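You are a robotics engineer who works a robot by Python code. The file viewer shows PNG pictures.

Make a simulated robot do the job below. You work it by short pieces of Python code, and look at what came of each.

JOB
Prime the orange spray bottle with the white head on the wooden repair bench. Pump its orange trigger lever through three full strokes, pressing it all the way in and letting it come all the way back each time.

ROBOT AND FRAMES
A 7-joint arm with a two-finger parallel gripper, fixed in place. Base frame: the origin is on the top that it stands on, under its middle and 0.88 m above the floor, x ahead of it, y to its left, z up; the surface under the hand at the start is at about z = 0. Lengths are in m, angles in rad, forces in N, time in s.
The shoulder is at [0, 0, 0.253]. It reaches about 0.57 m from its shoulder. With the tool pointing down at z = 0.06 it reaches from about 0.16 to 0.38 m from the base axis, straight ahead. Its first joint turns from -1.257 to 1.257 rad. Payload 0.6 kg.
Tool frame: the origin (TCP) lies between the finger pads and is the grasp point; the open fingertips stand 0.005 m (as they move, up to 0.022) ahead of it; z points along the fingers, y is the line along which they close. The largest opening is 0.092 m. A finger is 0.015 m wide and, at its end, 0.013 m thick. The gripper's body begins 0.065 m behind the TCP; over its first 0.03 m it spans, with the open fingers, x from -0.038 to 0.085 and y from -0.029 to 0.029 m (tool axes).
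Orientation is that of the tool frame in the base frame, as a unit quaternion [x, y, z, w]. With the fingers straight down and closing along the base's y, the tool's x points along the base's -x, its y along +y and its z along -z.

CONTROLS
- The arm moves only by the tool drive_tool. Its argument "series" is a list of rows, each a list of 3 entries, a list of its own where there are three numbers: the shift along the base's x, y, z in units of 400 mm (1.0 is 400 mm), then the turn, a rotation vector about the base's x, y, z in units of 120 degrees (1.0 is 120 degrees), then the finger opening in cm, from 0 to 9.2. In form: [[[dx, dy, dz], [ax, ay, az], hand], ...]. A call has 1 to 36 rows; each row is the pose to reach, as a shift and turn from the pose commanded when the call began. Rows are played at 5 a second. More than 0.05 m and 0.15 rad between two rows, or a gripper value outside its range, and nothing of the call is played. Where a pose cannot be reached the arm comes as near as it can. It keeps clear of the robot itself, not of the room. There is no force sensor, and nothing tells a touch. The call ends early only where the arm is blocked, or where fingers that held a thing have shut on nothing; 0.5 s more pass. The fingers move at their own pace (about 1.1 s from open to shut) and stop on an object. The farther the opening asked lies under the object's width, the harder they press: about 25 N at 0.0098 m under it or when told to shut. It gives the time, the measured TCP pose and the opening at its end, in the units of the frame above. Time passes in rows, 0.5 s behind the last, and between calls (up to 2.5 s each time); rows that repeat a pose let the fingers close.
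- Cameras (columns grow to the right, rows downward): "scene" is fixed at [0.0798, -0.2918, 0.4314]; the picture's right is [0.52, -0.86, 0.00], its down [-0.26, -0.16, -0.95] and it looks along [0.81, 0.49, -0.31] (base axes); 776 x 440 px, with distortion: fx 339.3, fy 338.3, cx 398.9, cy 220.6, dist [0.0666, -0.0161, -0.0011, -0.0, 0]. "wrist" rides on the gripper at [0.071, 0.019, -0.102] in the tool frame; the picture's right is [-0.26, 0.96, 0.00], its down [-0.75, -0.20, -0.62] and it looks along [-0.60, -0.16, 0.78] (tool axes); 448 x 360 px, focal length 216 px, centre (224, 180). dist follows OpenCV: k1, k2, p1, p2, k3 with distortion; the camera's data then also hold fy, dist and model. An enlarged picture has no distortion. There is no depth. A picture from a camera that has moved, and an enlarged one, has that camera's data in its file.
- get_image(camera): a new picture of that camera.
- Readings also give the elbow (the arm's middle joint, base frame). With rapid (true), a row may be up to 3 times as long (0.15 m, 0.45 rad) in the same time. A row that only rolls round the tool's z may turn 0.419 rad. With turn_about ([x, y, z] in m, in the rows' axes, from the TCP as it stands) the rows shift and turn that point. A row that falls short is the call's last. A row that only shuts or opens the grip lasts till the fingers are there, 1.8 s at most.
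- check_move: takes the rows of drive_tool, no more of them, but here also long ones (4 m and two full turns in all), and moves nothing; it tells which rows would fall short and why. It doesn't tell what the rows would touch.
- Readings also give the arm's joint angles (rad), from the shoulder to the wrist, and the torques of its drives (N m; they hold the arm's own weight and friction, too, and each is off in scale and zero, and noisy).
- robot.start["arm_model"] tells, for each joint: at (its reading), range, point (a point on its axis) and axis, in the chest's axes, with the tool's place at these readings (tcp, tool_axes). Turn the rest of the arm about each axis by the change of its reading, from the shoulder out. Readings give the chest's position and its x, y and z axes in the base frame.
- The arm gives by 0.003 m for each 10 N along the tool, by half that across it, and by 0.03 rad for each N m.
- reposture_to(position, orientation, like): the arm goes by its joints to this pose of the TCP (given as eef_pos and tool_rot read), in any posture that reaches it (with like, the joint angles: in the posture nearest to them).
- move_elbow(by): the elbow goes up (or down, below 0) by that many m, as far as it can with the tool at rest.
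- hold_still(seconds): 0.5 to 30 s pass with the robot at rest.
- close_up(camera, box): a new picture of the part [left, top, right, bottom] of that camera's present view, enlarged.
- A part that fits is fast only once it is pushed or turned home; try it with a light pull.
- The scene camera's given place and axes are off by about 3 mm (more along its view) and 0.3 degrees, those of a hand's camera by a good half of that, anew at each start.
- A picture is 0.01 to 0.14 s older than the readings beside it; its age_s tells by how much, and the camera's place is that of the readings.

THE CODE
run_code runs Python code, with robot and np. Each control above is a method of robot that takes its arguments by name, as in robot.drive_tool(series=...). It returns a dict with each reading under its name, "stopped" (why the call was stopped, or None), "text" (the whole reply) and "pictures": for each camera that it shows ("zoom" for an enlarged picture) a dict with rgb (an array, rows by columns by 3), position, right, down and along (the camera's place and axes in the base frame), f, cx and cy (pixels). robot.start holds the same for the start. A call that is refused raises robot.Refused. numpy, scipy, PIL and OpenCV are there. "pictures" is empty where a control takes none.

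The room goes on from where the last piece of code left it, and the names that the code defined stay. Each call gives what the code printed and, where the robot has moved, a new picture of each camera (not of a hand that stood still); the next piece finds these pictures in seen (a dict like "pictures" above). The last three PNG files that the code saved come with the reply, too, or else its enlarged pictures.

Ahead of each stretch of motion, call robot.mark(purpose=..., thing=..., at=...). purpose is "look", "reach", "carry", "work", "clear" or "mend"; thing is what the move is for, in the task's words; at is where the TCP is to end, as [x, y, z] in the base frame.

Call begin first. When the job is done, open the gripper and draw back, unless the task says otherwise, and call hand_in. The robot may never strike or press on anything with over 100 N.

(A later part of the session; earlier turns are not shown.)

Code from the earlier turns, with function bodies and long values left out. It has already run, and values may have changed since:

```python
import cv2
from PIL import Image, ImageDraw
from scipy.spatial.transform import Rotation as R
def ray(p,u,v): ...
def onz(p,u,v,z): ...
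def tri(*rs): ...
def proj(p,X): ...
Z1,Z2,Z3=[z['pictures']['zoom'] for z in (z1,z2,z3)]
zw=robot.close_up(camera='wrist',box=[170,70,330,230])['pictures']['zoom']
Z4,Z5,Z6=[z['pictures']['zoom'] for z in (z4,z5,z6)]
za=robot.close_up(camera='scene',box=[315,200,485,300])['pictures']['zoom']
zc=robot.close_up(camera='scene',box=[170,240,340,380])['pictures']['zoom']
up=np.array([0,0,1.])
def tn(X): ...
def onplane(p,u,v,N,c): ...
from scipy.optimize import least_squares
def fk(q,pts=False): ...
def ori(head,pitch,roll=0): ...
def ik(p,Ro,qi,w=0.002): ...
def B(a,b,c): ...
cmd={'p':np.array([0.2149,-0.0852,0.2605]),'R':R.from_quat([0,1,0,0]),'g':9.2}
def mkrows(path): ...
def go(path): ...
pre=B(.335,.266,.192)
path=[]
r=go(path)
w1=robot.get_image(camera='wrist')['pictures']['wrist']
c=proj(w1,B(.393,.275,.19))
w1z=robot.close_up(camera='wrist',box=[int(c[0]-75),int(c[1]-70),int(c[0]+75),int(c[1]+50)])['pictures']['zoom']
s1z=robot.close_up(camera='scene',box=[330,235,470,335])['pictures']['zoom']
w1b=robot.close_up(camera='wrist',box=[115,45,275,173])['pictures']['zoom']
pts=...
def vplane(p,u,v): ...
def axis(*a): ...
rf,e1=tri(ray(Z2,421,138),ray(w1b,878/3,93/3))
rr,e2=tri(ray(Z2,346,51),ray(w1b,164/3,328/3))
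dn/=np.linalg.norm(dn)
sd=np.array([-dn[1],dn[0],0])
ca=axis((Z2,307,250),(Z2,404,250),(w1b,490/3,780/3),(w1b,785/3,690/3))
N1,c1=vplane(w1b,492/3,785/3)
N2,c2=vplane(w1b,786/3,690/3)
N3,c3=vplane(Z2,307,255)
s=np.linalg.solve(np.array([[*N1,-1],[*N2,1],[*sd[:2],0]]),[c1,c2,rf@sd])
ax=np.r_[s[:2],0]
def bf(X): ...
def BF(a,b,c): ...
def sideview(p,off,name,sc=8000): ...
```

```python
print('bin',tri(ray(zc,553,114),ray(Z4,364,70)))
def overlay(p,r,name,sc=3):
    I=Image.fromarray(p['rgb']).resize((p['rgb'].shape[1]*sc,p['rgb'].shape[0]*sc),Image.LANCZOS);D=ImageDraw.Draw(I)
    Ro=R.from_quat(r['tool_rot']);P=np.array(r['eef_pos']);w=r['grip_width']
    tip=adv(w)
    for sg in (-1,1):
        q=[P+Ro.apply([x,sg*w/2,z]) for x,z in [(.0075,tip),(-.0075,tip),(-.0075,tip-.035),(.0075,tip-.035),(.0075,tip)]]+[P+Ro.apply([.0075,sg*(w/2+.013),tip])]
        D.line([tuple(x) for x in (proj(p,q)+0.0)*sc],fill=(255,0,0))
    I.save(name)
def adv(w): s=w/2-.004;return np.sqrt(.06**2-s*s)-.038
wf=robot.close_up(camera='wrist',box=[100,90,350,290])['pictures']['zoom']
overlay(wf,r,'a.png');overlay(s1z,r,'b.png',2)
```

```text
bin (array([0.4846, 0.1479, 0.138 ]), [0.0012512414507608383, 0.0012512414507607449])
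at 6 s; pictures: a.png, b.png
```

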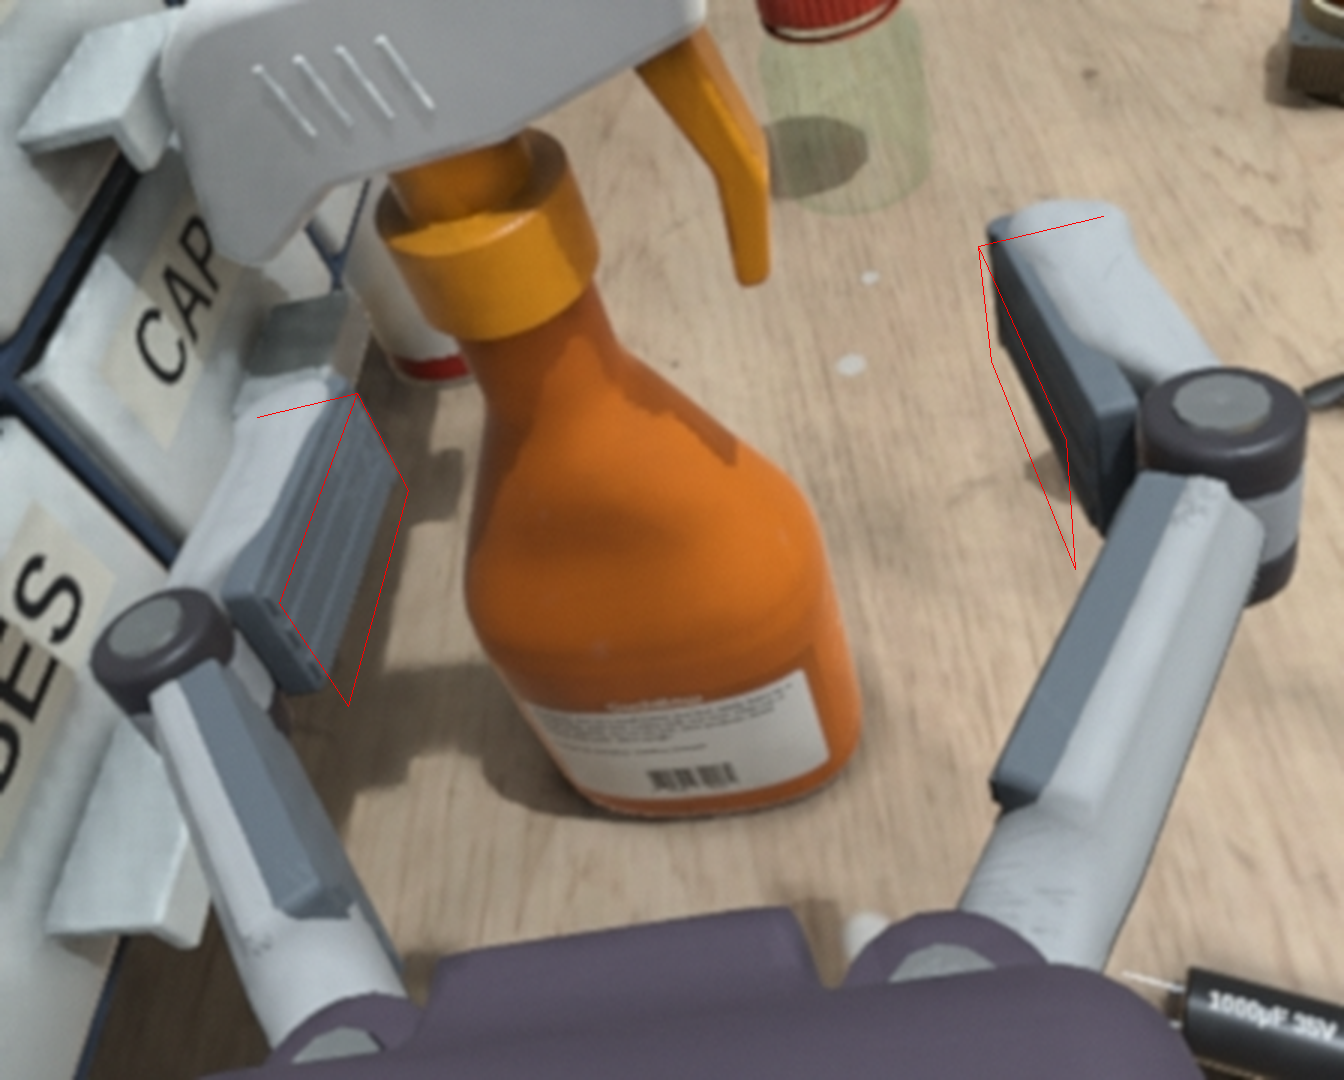

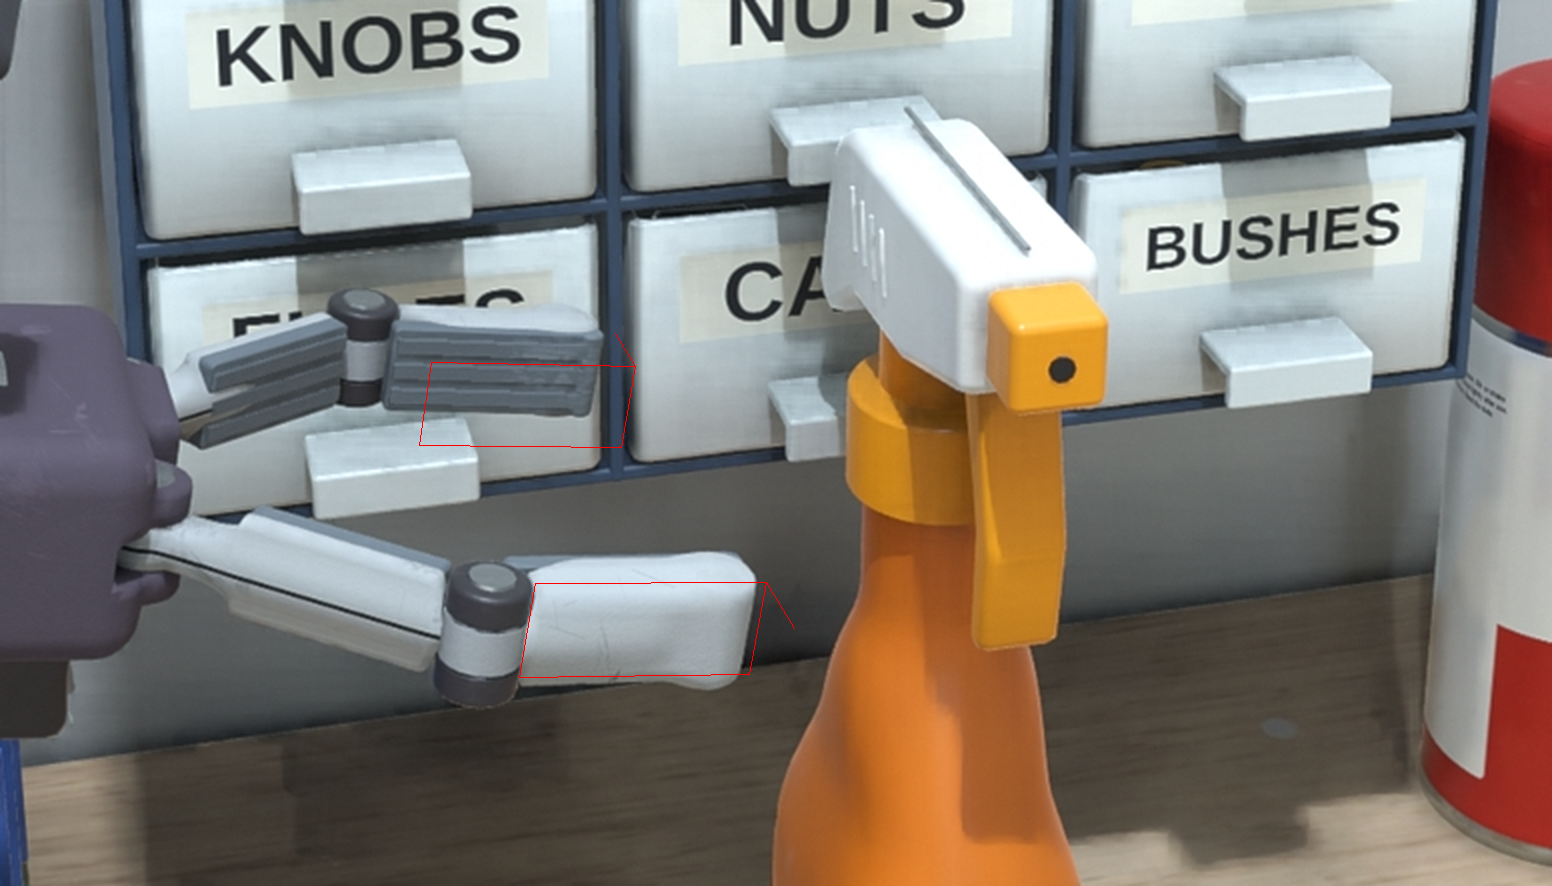

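```python
r1=r;Ro=R.from_quat(r['tool_rot']);P=np.array(r['eef_pos'])
L={'capR':((157,627),(362,299)),'capF':((1222,400),(492,577)),'tipR top':((350,390),(601,333)),'baseR top':((258,597),(398,335)),'baseR bot':((322,688),(384,408)),'tipR bot':((400,475),(590,414)),'baseF top':((1098,410),(503,557))}
for k,(a,b) in L.items():
    x,e=tri(ray(wf,a[0]/3,a[1]/3),ray(s1z,b[0]/2,b[1]/2));print(k,Ro.inv().apply(x-P),e[0])
def sh(p,d): q=dict(p);q['position']=p['position']+d;return q
def res(v):
    ds=v[:3];dw=v[3:6];cx_,cy_,cz_,hw,tz,bz,hb=v[6:]
    X={'capR':[cx_,-cy_,cz_],'capF':[cx_,cy_,cz_],'tipR top':[.0075,-hw,tz],'tipR bot':[-.0075,-hw,tz],'baseR top':[.007,-hb,bz],'baseR bot':[-.007,-hb,bz],'baseF top':[.007,hb,bz]}
    o=[]
    for k,(a,b) in L.items():
        x=P+Ro.apply(X[k]);wt=1 if 'cap' in k else .5
        o+=list(wt*(proj(sh(wf,Ro.apply(dw)),x)-np.array(a)/3));o+=list(wt*(proj(sh(s1z,ds),x)-np.array(b)/2))
    return np.r_[o,ds/.005,dw/.002,(hw-.036)/.001]
s=least_squares(res,np.r_[np.zeros(6),.01,.044,-.03,.036,.013,-.022,.036],x_scale=.001);print(s.x,s.fun)
DS=s.x[:3];DW=s.x[3:6];print(tn(DS))
Z2c=sh(Z2,DS);w1bc=sh(w1b,Ro.apply(DW));w1zc=sh(w1z,Ro.apply(DW));zac=sh(za,DS);wfc=sh(wf,Ro.apply(DW))
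for k,(a,b) in pts.items():
    x,e=tri(ray(Z2c,*a),ray(w1zc,*b));print(k,tn(x),e[0])
rf,e1=tri(ray(Z2c,421,138),ray(w1bc,878/3,93/3));rr,e2=tri(ray(Z2c,346,51),ray(w1bc,164/3,328/3));print(tn(rf),tn(rr),e1[0],e2[0])
dn=rf-rr;dn[2]=0;dn/=np.linalg.norm(dn);print('heading',np.degrees(np.arctan2(dn[1],dn[0])));sd=np.array([-dn[1],dn[0],0])
N1,c1=vplane(w1bc,492/3,785/3);N2,c2=vplane(w1bc,786/3,690/3);N3,c3=vplane(Z2c,307,255)
print('three tangents',(lambda s:(tn(np.r_[s[:2],0]),s[2]))(np.linalg.solve(np.array([[*N1,-1],[*N2,1],[*N3,-1]]),[c1,c2,c3])))
s=np.linalg.solve(np.array([[*N1,-1],[*N2,1],[*sd[:2],0]]),[c1,c2,rf@sd]);ax=np.r_[s[:2],0];print('plane',tn(ax),s[2])
print('tail',bf(onplane(w1bc,275/3,788/3,sd,ax@sd-0.011)))
print('collar top near',bf(onplane(w1bc,625/3,765/3,sd,ax@sd-0.015)),'bot',bf(onplane(w1bc,680/3,895/3,sd,ax@sd-0.015)))
for k,a,b,pp in [('washers',(620,203),(305,152),w1bc),('washers2',(694,197),(358,52),w1bc),('nuts near top',(393,224),(112,125),wfc),('nuts near bot',(395,246),(148,172),wfc),('fuses near top',(155,389),(165,915),wfc),('fuses near bot',(158,414),(197,945),wfc)]:
    x,e=tri(ray(zac,*a),ray(pp,b[0]/3,b[1]/3));print(k,tn(x),bf(x),e[0])
sideview(w1bc,-0.007,'a.png')
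```

```text
capR [ 0.0177 -0.0377 -0.0347] 0.00023083429765138248
capF [ 0.0145  0.0453 -0.0311] 0.0008085966638643377
tipR top [ 0.014  -0.0326  0.0044] 0.0009572701507774916
baseR top [ 0.0141 -0.0323 -0.0293] 0.0003276974489299635
baseR bot [ 0.0018 -0.0321 -0.0295] 0.0008624773783788846
tipR bot [ 0.0004 -0.0322  0.0049] 4.830191019691642e-05
baseF top [ 0.0133  0.0375 -0.0276] 0.0007679530719223202
[ 0.0009 -0.0055 -0.0043 -0.0018 -0.0007 -0.0008  0.0089  0.0464 -0.0262
  0.0369  0.0123 -0.0223  0.0382] [-0.5036 -0.6641  1.9811 -0.7821 -0.0215  0.9391 -1.325   0.5218 -0.1054
 -1.6267  0.0101  0.5083  0.2658 -0.8793 -0.142  -1.3719  0.5959  0.1894
  0.4726 -0.2523  0.1809  0.5257 -0.6391  0.5662  0.1705  0.8847 -0.2988
  0.8636  0.1727 -1.1048 -0.8523 -0.9038 -0.3321 -0.3973  0.9267]
[ 0.0046 -0.0032 -0.0043]
ridgeF [0.4067 0.2627 0.2275] 0.0007274705436839575
tip near front corner [0.4007 0.263  0.1559] 0.0005418063899504803
nozzle front top near [0.3997 0.2483 0.2224] 0.0004905050970976462
nozzle front bot near [0.3999 0.247  0.2074] 0.0003540552369744734
trigger knee near [0.4007 0.2594 0.1776] 5.674642194169096e-06
[0.4067 0.2628 0.2272] [0.4055 0.3289 0.2247] 0.0005290397683343161 0.000692164461262434
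heading -134.86593997948484
three tangents (array([0.4047, 0.304 , 0.    ]), np.float64(0.016060756116667994))
plane [0.4059 0.3045 0.    ] 0.016195073796635866
tail [-0.0343 -0.011   0.1843]
collar top near [ 0.0031 -0.015   0.181 ] bot [ 0.0024 -0.015   0.1639]
washers [0.473  0.3394 0.2161] [-0.0337  0.0677  0.2161] 0.00020551103104590122
washers2 [0.5029 0.3397 0.2163] [-0.0334  0.0975  0.2163] 0.0007538858340542437
nuts near top [0.3859 0.3399 0.2156] [-0.0357 -0.0194  0.2156] 9.280036934421653e-05
nuts near bot [0.3868 0.34   0.2071] [-0.0359 -0.0185  0.2071] 0.00038900198763825496
fuses near top [0.2978 0.3346 0.1626] [-0.032  -0.1076  0.1626] 0.00041003056462278687
fuses near bot [0.2987 0.3383 0.1504] [-0.0357 -0.1066  0.1504] 0.00043588335631296804
at 6 s; pictures: a.png
```

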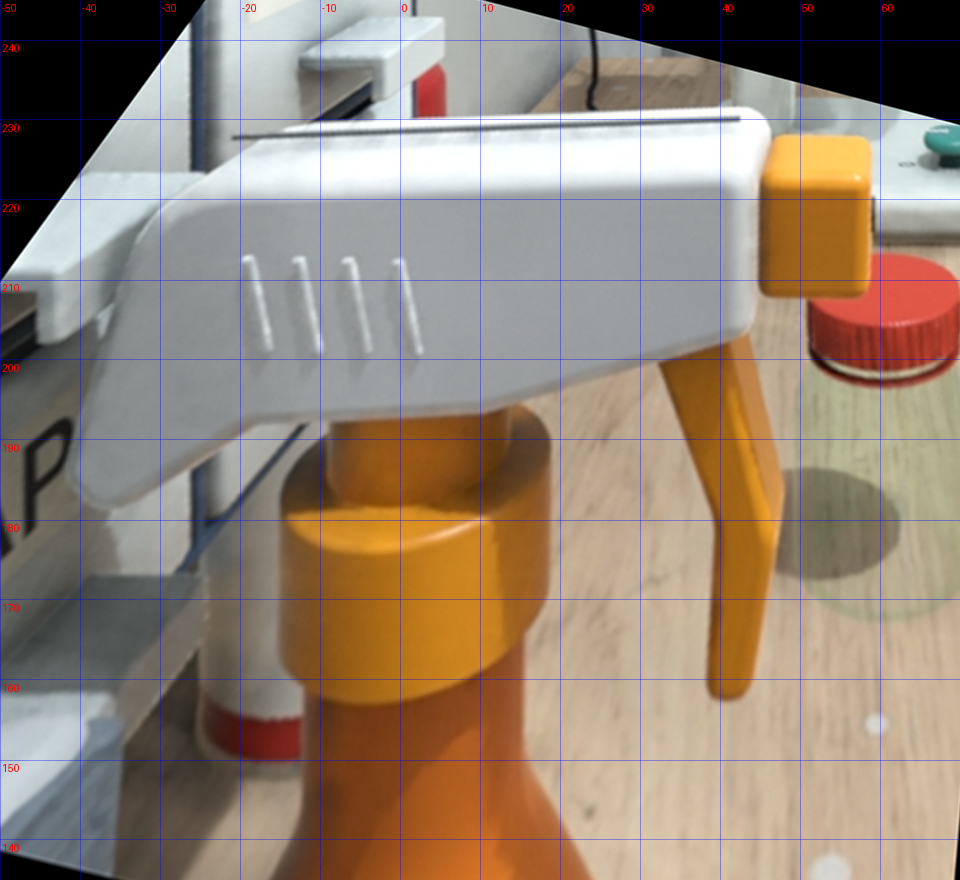

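```python
from scipy.spatial.transform import Slerp
def line(p1,R1,g1,N,p0=None,R0=None,g0=None,gfirst=True):
    p0=cmd['p'] if p0 is None else p0;R0=cmd['R'] if R0 is None else R0;g0=cmd['g'] if g0 is None else g0
    sl=Slerp([0,1],R.concatenate([R0,R1]));s=np.linspace(0,1,N+1)[1:];s=np.clip(.5*s+.5*(3*s*s-2*s**3),0,1)
    return [(p0+(p1-p0)*k,sl(k),g1 if gfirst else g0+(g1-g0)*k) for k in s]
Rg=ori(-44.6,4.5);p2=BF(.0148,-.036,.172)
path=line(p2,Rg,6.6,6)
print(robot.check_move(series=mkrows(path))['text'])
robot.mark(purpose='reach',thing='orange trigger lever of the orange spray bottle',at=[float(x) for x in p2])
r2=go(path)
w2=robot.close_up(camera='wrist',box=[90,30,340,230])['pictures']['zoom']
s2=robot.close_up(camera='scene',box=[345,245,465,335])['pictures']['zoom']
def cw(p,r): return sh(p,R.from_quat(r['tool_rot']).apply(DW))
overlay(cw(w2,r2),r2,'a.png');overlay(sh(s2,DS),r2,'b.png',2)
```

```text
every row is in reach
time_s: 7.5
eef_pos: [0.464, -0.0642, 0.173]
tool_rot: [0.682, -0.278, 0.626, 0.257]
grip_width: 0.0656
joint angles: [-0.504, 1.433, -0.524, 0.925, 0.887, 0.138, -2.246]
joint torques: [-0.11, -5.71, -1.92, -1.95, 0.74, -0.35, 0.01]
elbow: [0.1717, 0.0824, 0.2597]
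joints allow a turn about the tool's z of: [6.283, -2.269]
chest position: [0.0004, 0.0006, 0.2527]
chest axes: [[1.0, 0.0, 0.0], [0.0, 1.0, 0.0], [0.0, 0.0, 1.0]]
stopped None tn [0.3691 0.2884 0.173 ] cmd [0.3702 0.2891 0.172 ]
at 7 s; pictures: scene, wrist, a.png, b.png
```

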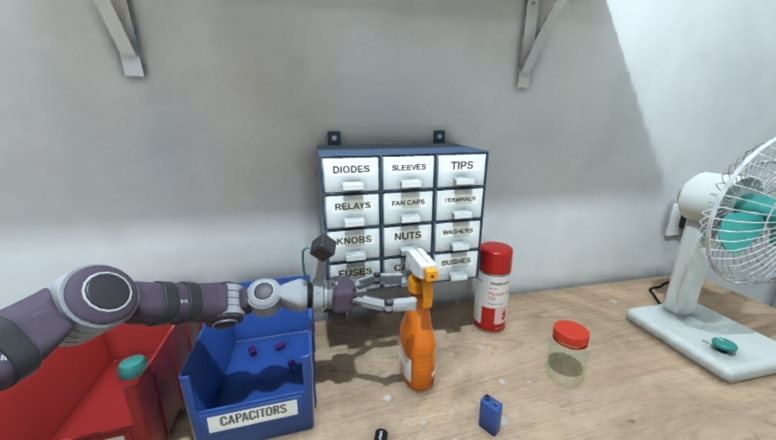

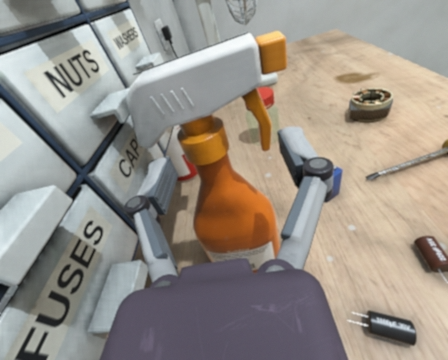

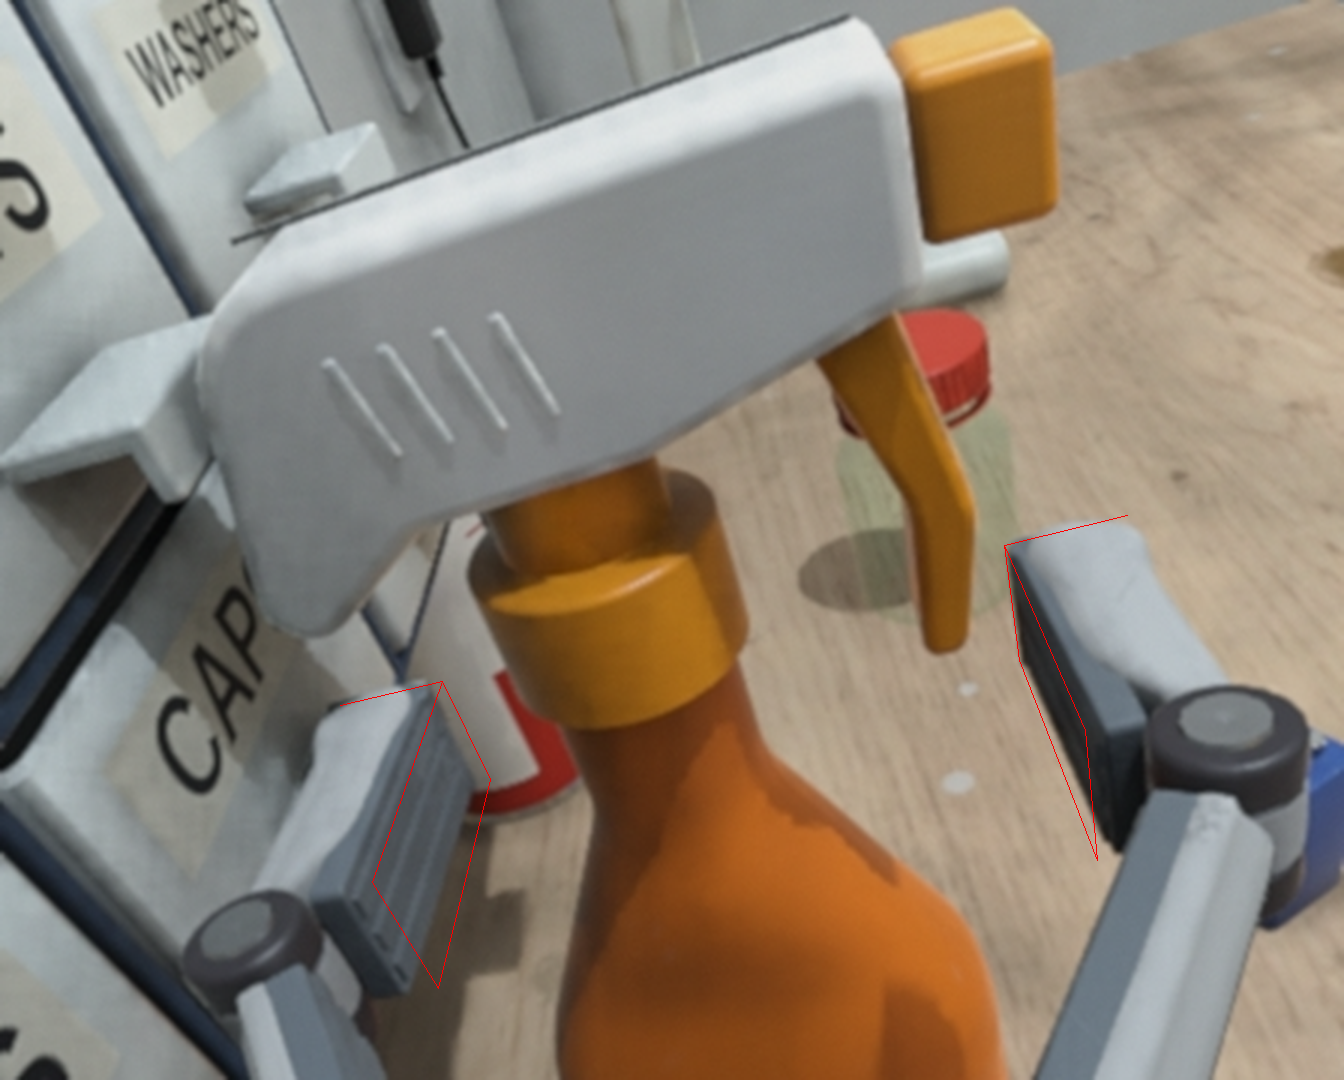

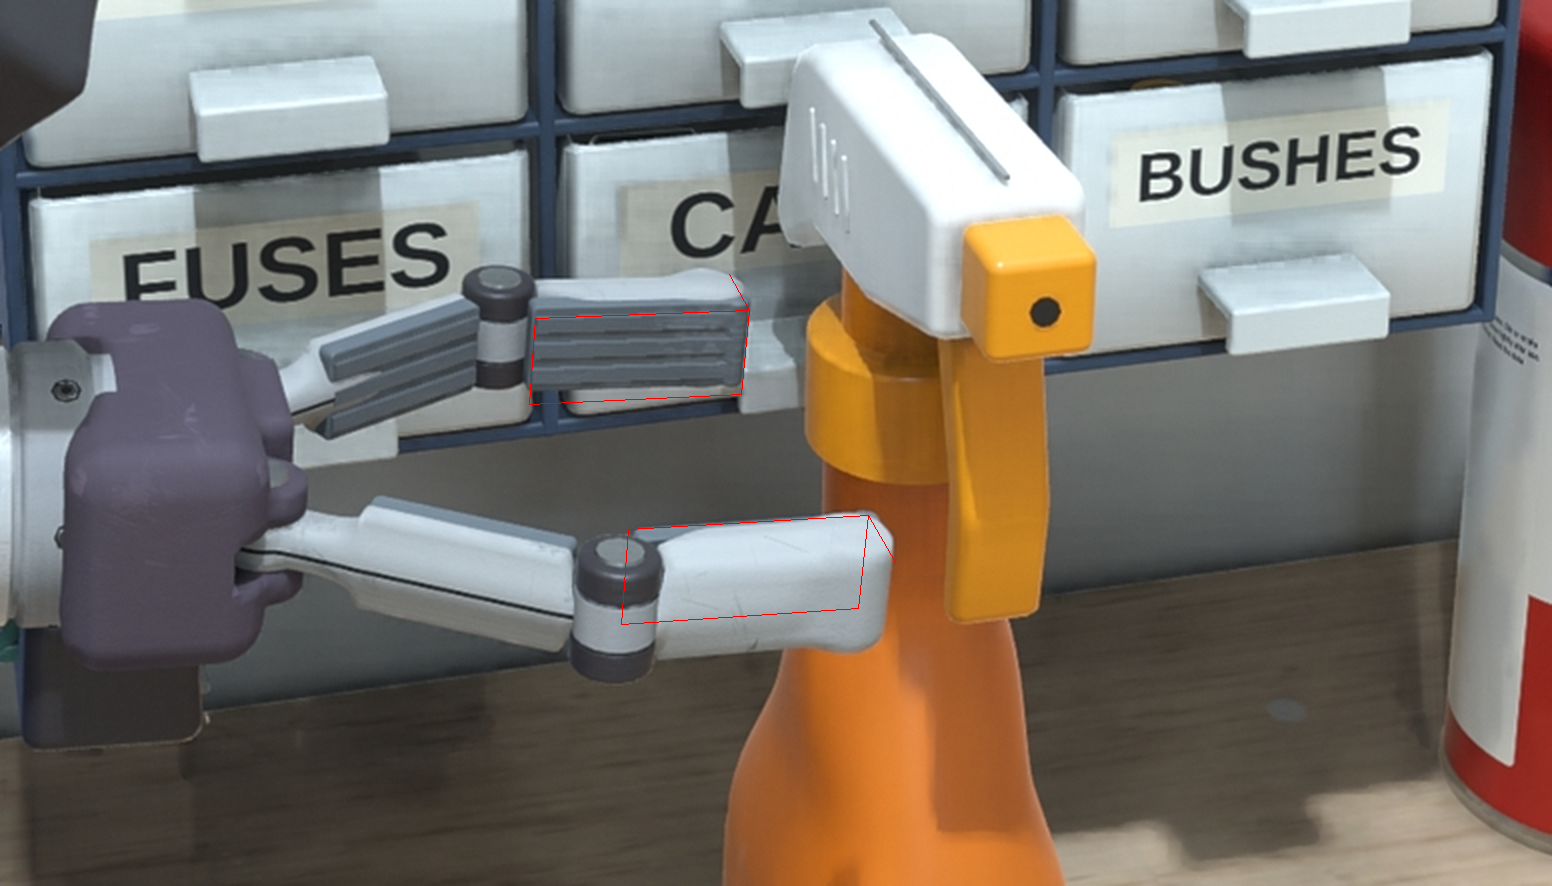

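```python
w2c=cw(w2,r2);s2c=sh(s2,DS)
for k,a,b in [('ridgeF',(850,15),(1007,178)),('ridgeR',(231,241),(873,21)),('tip near front',(960,650),(955,622)),('knee near',(968,512),(962,530)),('tipR top',(432,683),(750,308)),('tipF top',(1007,545),(868,514)),('capR',(238,927),(499,279)),('capF',(1227,718),(620,551)),('tail',(312,636),(797,246)),('nuts top',(137,428),(737,62))]:
    x,e=tri(ray(w2c,a[0]/3,a[1]/3),ray(s2c,b[0]/2,b[1]/2));print(k,bf(x),round(e[0],4))
print('ww tip',bf(tri(ray(w2c,945/3,650/3),ray(w1bc,1050/3,820/3))[0]),'ridge',bf(tri(ray(w2c,850/3,15/3),ray(w1bc,878/3,93/3))[0]))
N1,c1=vplane(w2c,497/3,655/3);N2,c2=vplane(w2c,733/3,560/3);N3,c3=vplane(s2c,806/2,380/2)
print('three tangents',(lambda s:(bf(np.r_[s[:2],0]),s[2]))(np.linalg.solve(np.array([[*N1,-1],[*N2,1],[*N3,-1]]),[c1,c2,c3])))
print('collar top near',bf(onplane(w2c,600/3,606/3,sd,ax@sd-0.015)),'bot',bf(onplane(w2c,650/3,720/3,sd,ax@sd-0.015)))
print('tcp',bf(r2['eef_pos']))
print(robot.check_move(series=mkrows(line(BF(.015,-.002,.162),Rg,6.6,5)+[(BF(0.0,-.006,.162),Rg,6.6)]))['text'])
for a,b in [(.015,-.002),(0.003,-.006)]:
    q,e=ik(BF(a,b,.162),Rg,np.array(r2['joint angles']));print(q,e,tn(fk(q,True)[2][3:]))
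sb=robot.close_up(camera='scene',box=[150,240,380,400])
```

```text
ridgeF [ 0.0422 -0.0003  0.2269] 0.0001
ridgeR [-0.0249 -0.      0.2242] 0.0002
tip near front [ 0.0427 -0.0068  0.156 ] 0.0005
knee near [ 0.0465 -0.0068  0.1747] 0.0007
tipR top [-0.019  -0.0217  0.1789] 0.0001
tipF top [ 0.0482 -0.0219  0.1796] 0.0001
capR [-0.0294 -0.0606  0.1835] 0.0
capF [ 0.0583 -0.0604  0.1847] 0.0005
tail [-0.0363 -0.009   0.1808] 0.0007
nuts top [-0.0346 -0.02    0.215 ] 0.0001
ww tip [ 0.0408 -0.0067  0.1567] ridge [ 0.0419 -0.      0.2273]
three tangents (array([-0.0005,  0.0001,  0.    ]), np.float64(0.016923751348191404))
collar top near [ 0.0017 -0.015   0.1797] bot [ 0.0022 -0.015   0.1615]
tcp [ 0.0154 -0.0371  0.173 ]
every row is in reach
[-0.2777  1.7192 -0.6266  0.3052  0.8395  0.3467 -2.4027] 3.8215336314988444e-05 [[0.0993 0.157  0.2065]
 [0.176  0.2735 0.1682]
 [0.2208 0.2853 0.1765]
 [0.2786 0.2866 0.1719]]
[-0.3107  1.7614 -1.0404  0.3118  0.5919  0.6143 -2.0414] 0.00014105772432989705 [[0.0992 0.1567 0.2055]
 [0.1778 0.2721 0.1673]
 [0.2166 0.2971 0.1765]
 [0.2744 0.2984 0.1719]]
at 7 s; pictures: scene, wrist, 028_zoom.png
```

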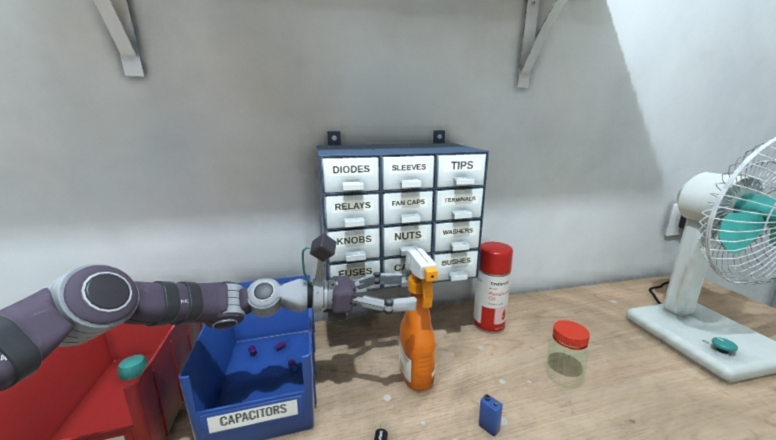

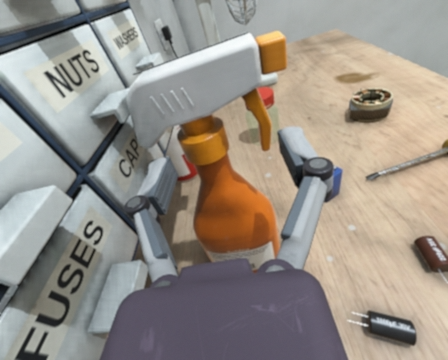

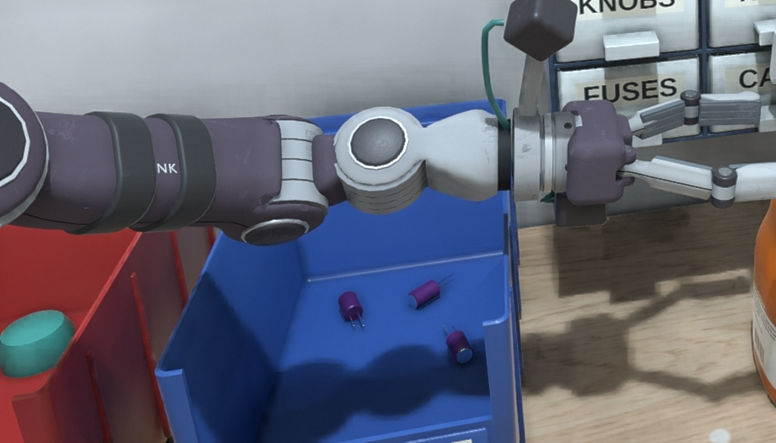

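```python
sbc=sh(sb['pictures']['zoom'],DS)
x,e=tri(ray(sbc,509,319),ray(zw,349,222));print('bin corner',tn(x),e)
x,e=tri(ray(sbc,486,323),ray(zw,359,207));print('bin corner',tn(x),e)
print('left corner',tn(onz(sbc,157,371,x[2])))
Rg=ori(-42,5)
for a,b in [(.015,-.006),(0.003,-.010)]:
    q,e=ik(BF(a,b,.162),Rg,np.array(r2['joint angles']));print(q,e,tn(fk(q,True)[2][3:]))
J=fk(np.array(r2['joint angles']),True)[2];print(proj(sbc,J[5]),np.linalg.norm(J[5]-sbc['position']),sbc['f'],(J[5]-sbc['position'])@sbc['along'])
```

```text
bin corner [0.2414 0.2441 0.1203] [0.0003053232635277796, 0.00030532326352772214]
bin corner [0.2305 0.2416 0.1211] [0.0005190452530279243, 0.0005190452530279891]
left corner [0.0905 0.2428 0.1211]
[-0.363   1.5313 -0.524   0.7183  0.8019  0.1053 -2.3112] 5.271008143055252e-10 [[0.0859 0.1706 0.2407]
 [0.1708 0.2702 0.1789]
 [0.2173 0.277  0.178 ]
 [0.275  0.2809 0.173 ]]
[-0.3333  1.6326 -0.524   0.4683  0.8388  0.2159 -2.4109] 7.501880509098415e-10 [[0.09   0.166  0.2215]
 [0.1672 0.279  0.1747]
 [0.2131 0.2889 0.178 ]
 [0.2708 0.2928 0.173 ]]
[382.5048 163.4835] 0.5025960743183876 949.6 0.45813205548129776
at 7 s; pictures: none, as the robot has not moved
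```

```python
p3=BF(.0149,-.005,.162)
path=line(p3,Rg,6.6,6)
# come down a little ahead of going in, to pass under the head's tail
zs_=cmd['p'][2]+(p3[2]-cmd['p'][2])*np.array([.3,.6,.8,.93,1,1])
path=[(np.r_[p[:2],z],Ro_,g) for (p,Ro_,g),z in zip(path,zs_)]
print(robot.check_move(series=mkrows(path))['text'])
robot.mark(purpose='reach',thing='orange trigger lever of the orange spray bottle',at=[float(x) for x in p3])
r3=go(path);print(bf(r3['eef_pos']))
def look(r):
    w=cw(robot.close_up(camera='wrist',box=[90,30,340,230])['pictures']['zoom'],r)
    s=sh(robot.close_up(camera='scene',box=[345,245,465,335])['pictures']['zoom'],DS)
    Image.fromarray(w['rgb']).resize((1344,1080),Image.LANCZOS).save('a.png')
    Image.fromarray(s['rgb']).resize((1552,886),Image.LANCZOS).save('b.png')
    sideview(w,-0.007,'c.png')
    return w,s
w3,s3=look(r3)
```

```text
every row is in reach
time_s: 9.1
eef_pos: [0.4878, -0.0856, 0.1628]
tool_rot: [0.686, -0.265, 0.632, 0.245]
grip_width: 0.0656
joint angles: [-0.37, 1.557, -0.592, 0.695, 0.775, 0.154, -2.272]
joint torques: [0.45, -5.55, -1.84, -2.0, 0.7, -0.3, -0.03]
elbow: [0.1805, 0.0548, 0.2372]
joints allow a turn about the tool's z of: [6.283, -2.443]
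chest position: [0.0004, 0.0006, 0.2527]
chest axes: [[1.0, 0.0, 0.0], [0.0, 1.0, 0.0], [0.0, 0.0, 1.0]]
stopped None tn [0.401  0.2906 0.1628] cmd [0.4012 0.2895 0.162 ]
[ 0.0138 -0.0052  0.1628]
at 9 s; pictures: scene, wrist, a.png, b.png, c.png
```

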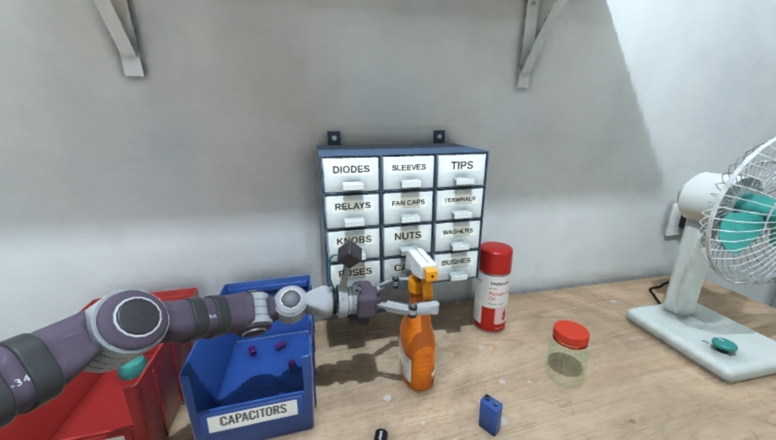

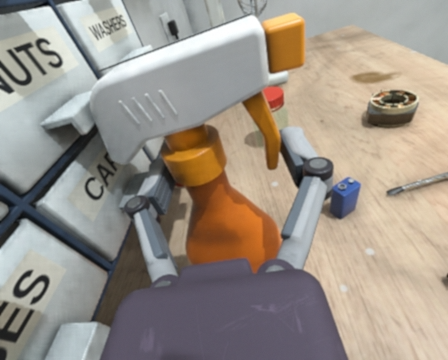

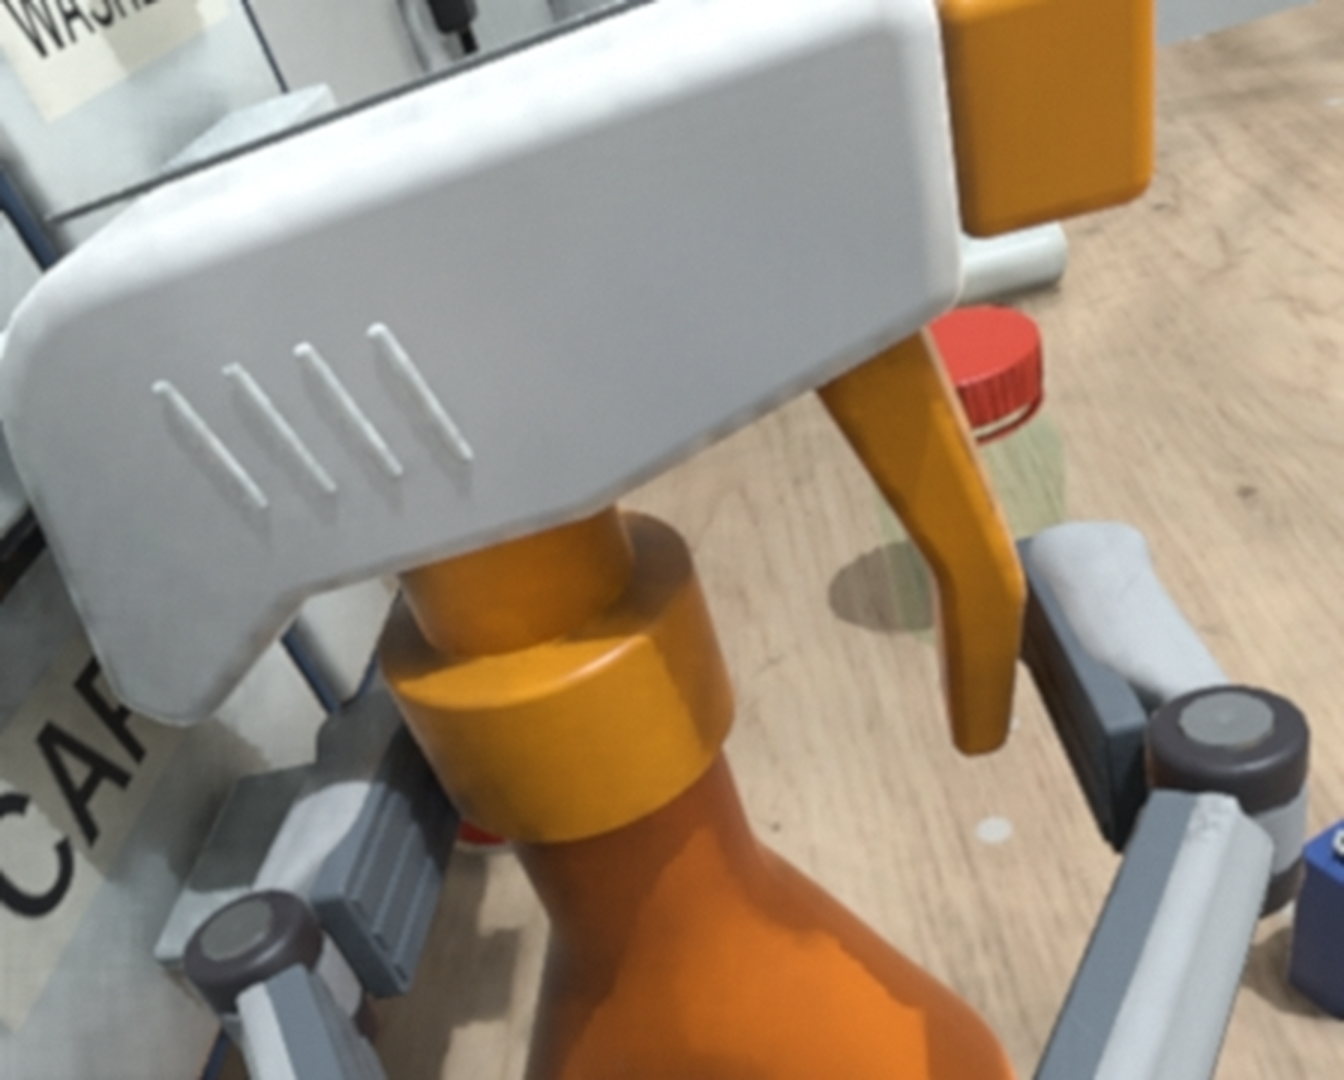

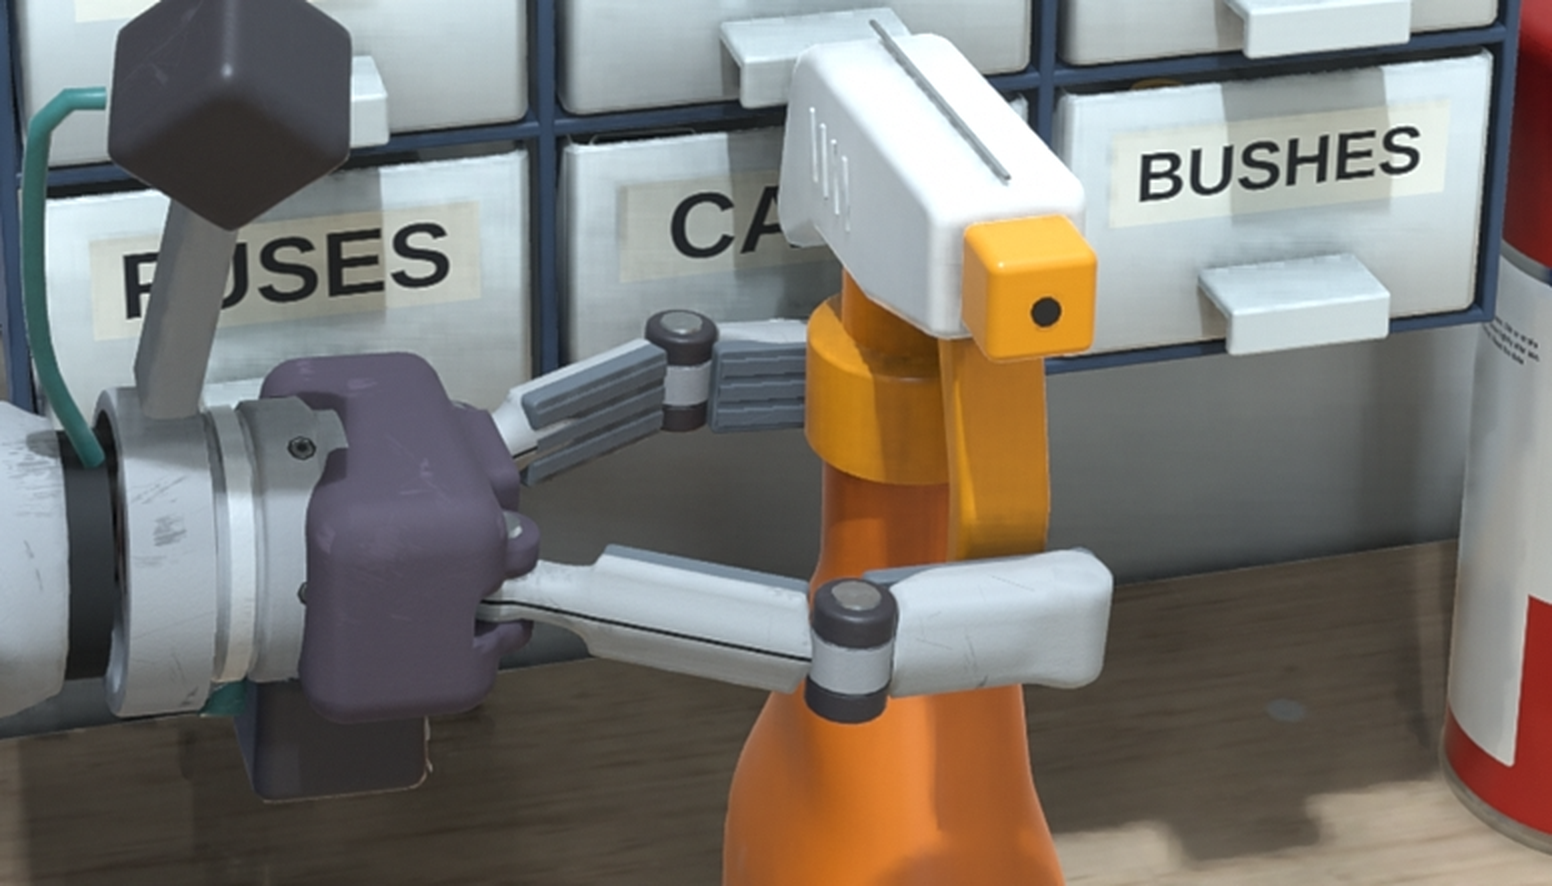

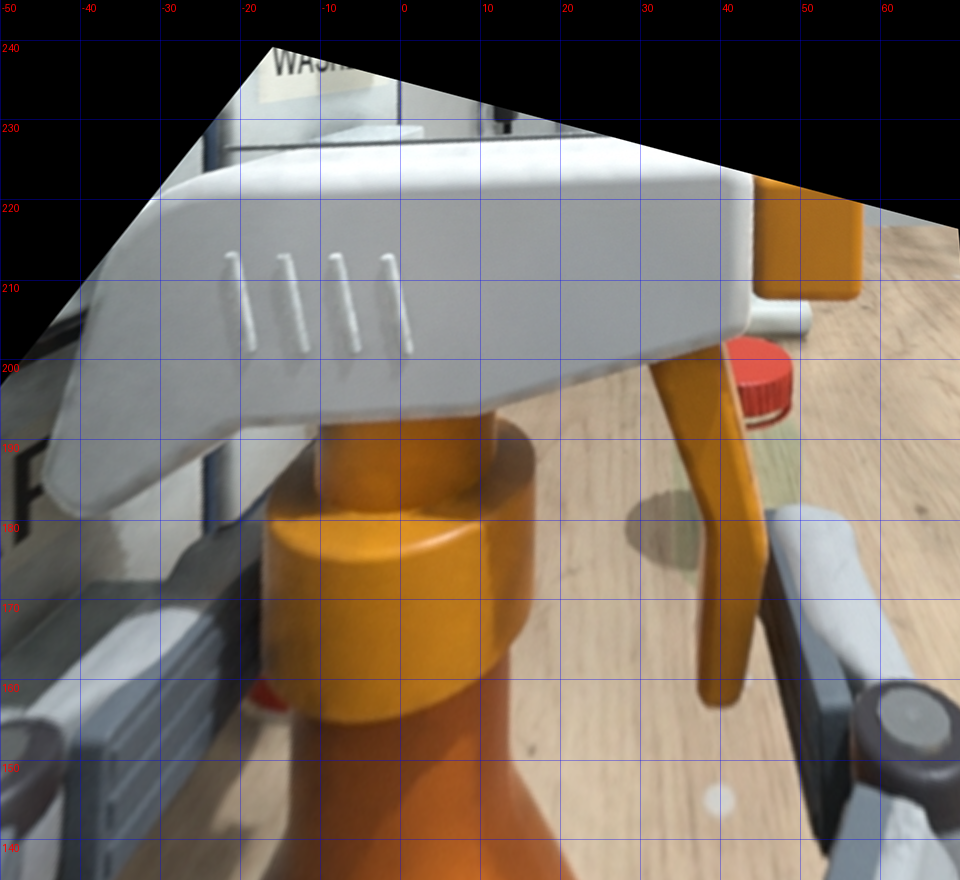

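```python
def pose_w(w): return BF(min(.0149,-.0155+w/2),-.005-max(0,adv(w)-adv(.060)),.162)
path=[(pose_w(w),Rg,g) for g,w in [(6.2,.062),(5.8,.060),(5.4,.0565),(5.0,.053),(4.6,.0495),(4.2,.046)]]
robot.mark(purpose='work',thing='orange trigger lever (stroke 1, press)',at=[float(x) for x in path[-1][0]])
r4=go(path);print(bf(r4['eef_pos']))
w4,s4=look(r4)
```

```text
time_s: 11.0
eef_pos: [0.4904, -0.0812, 0.1614]
tool_rot: [0.689, -0.268, 0.628, 0.243]
grip_width: 0.05
joint angles: [-0.368, 1.587, -0.609, 0.623, 0.773, 0.211, -2.283]
joint torques: [-3.58, -7.97, -2.31, -5.05, -0.32, -2.23, -0.17]
elbow: [0.1813, 0.0554, 0.2293]
joints allow a turn about the tool's z of: [6.283, -2.443]
chest position: [0.0004, 0.0006, 0.2527]
chest axes: [[1.0, 0.0, 0.0], [0.0, 1.0, 0.0], [0.0, 0.0, 1.0]]
stopped None tn [0.3997 0.2956 0.1614] cmd [0.3982 0.2969 0.162 ]
[ 0.0088 -0.0064  0.1614]
at 11 s; pictures: scene, wrist, a.png, b.png, c.png
```

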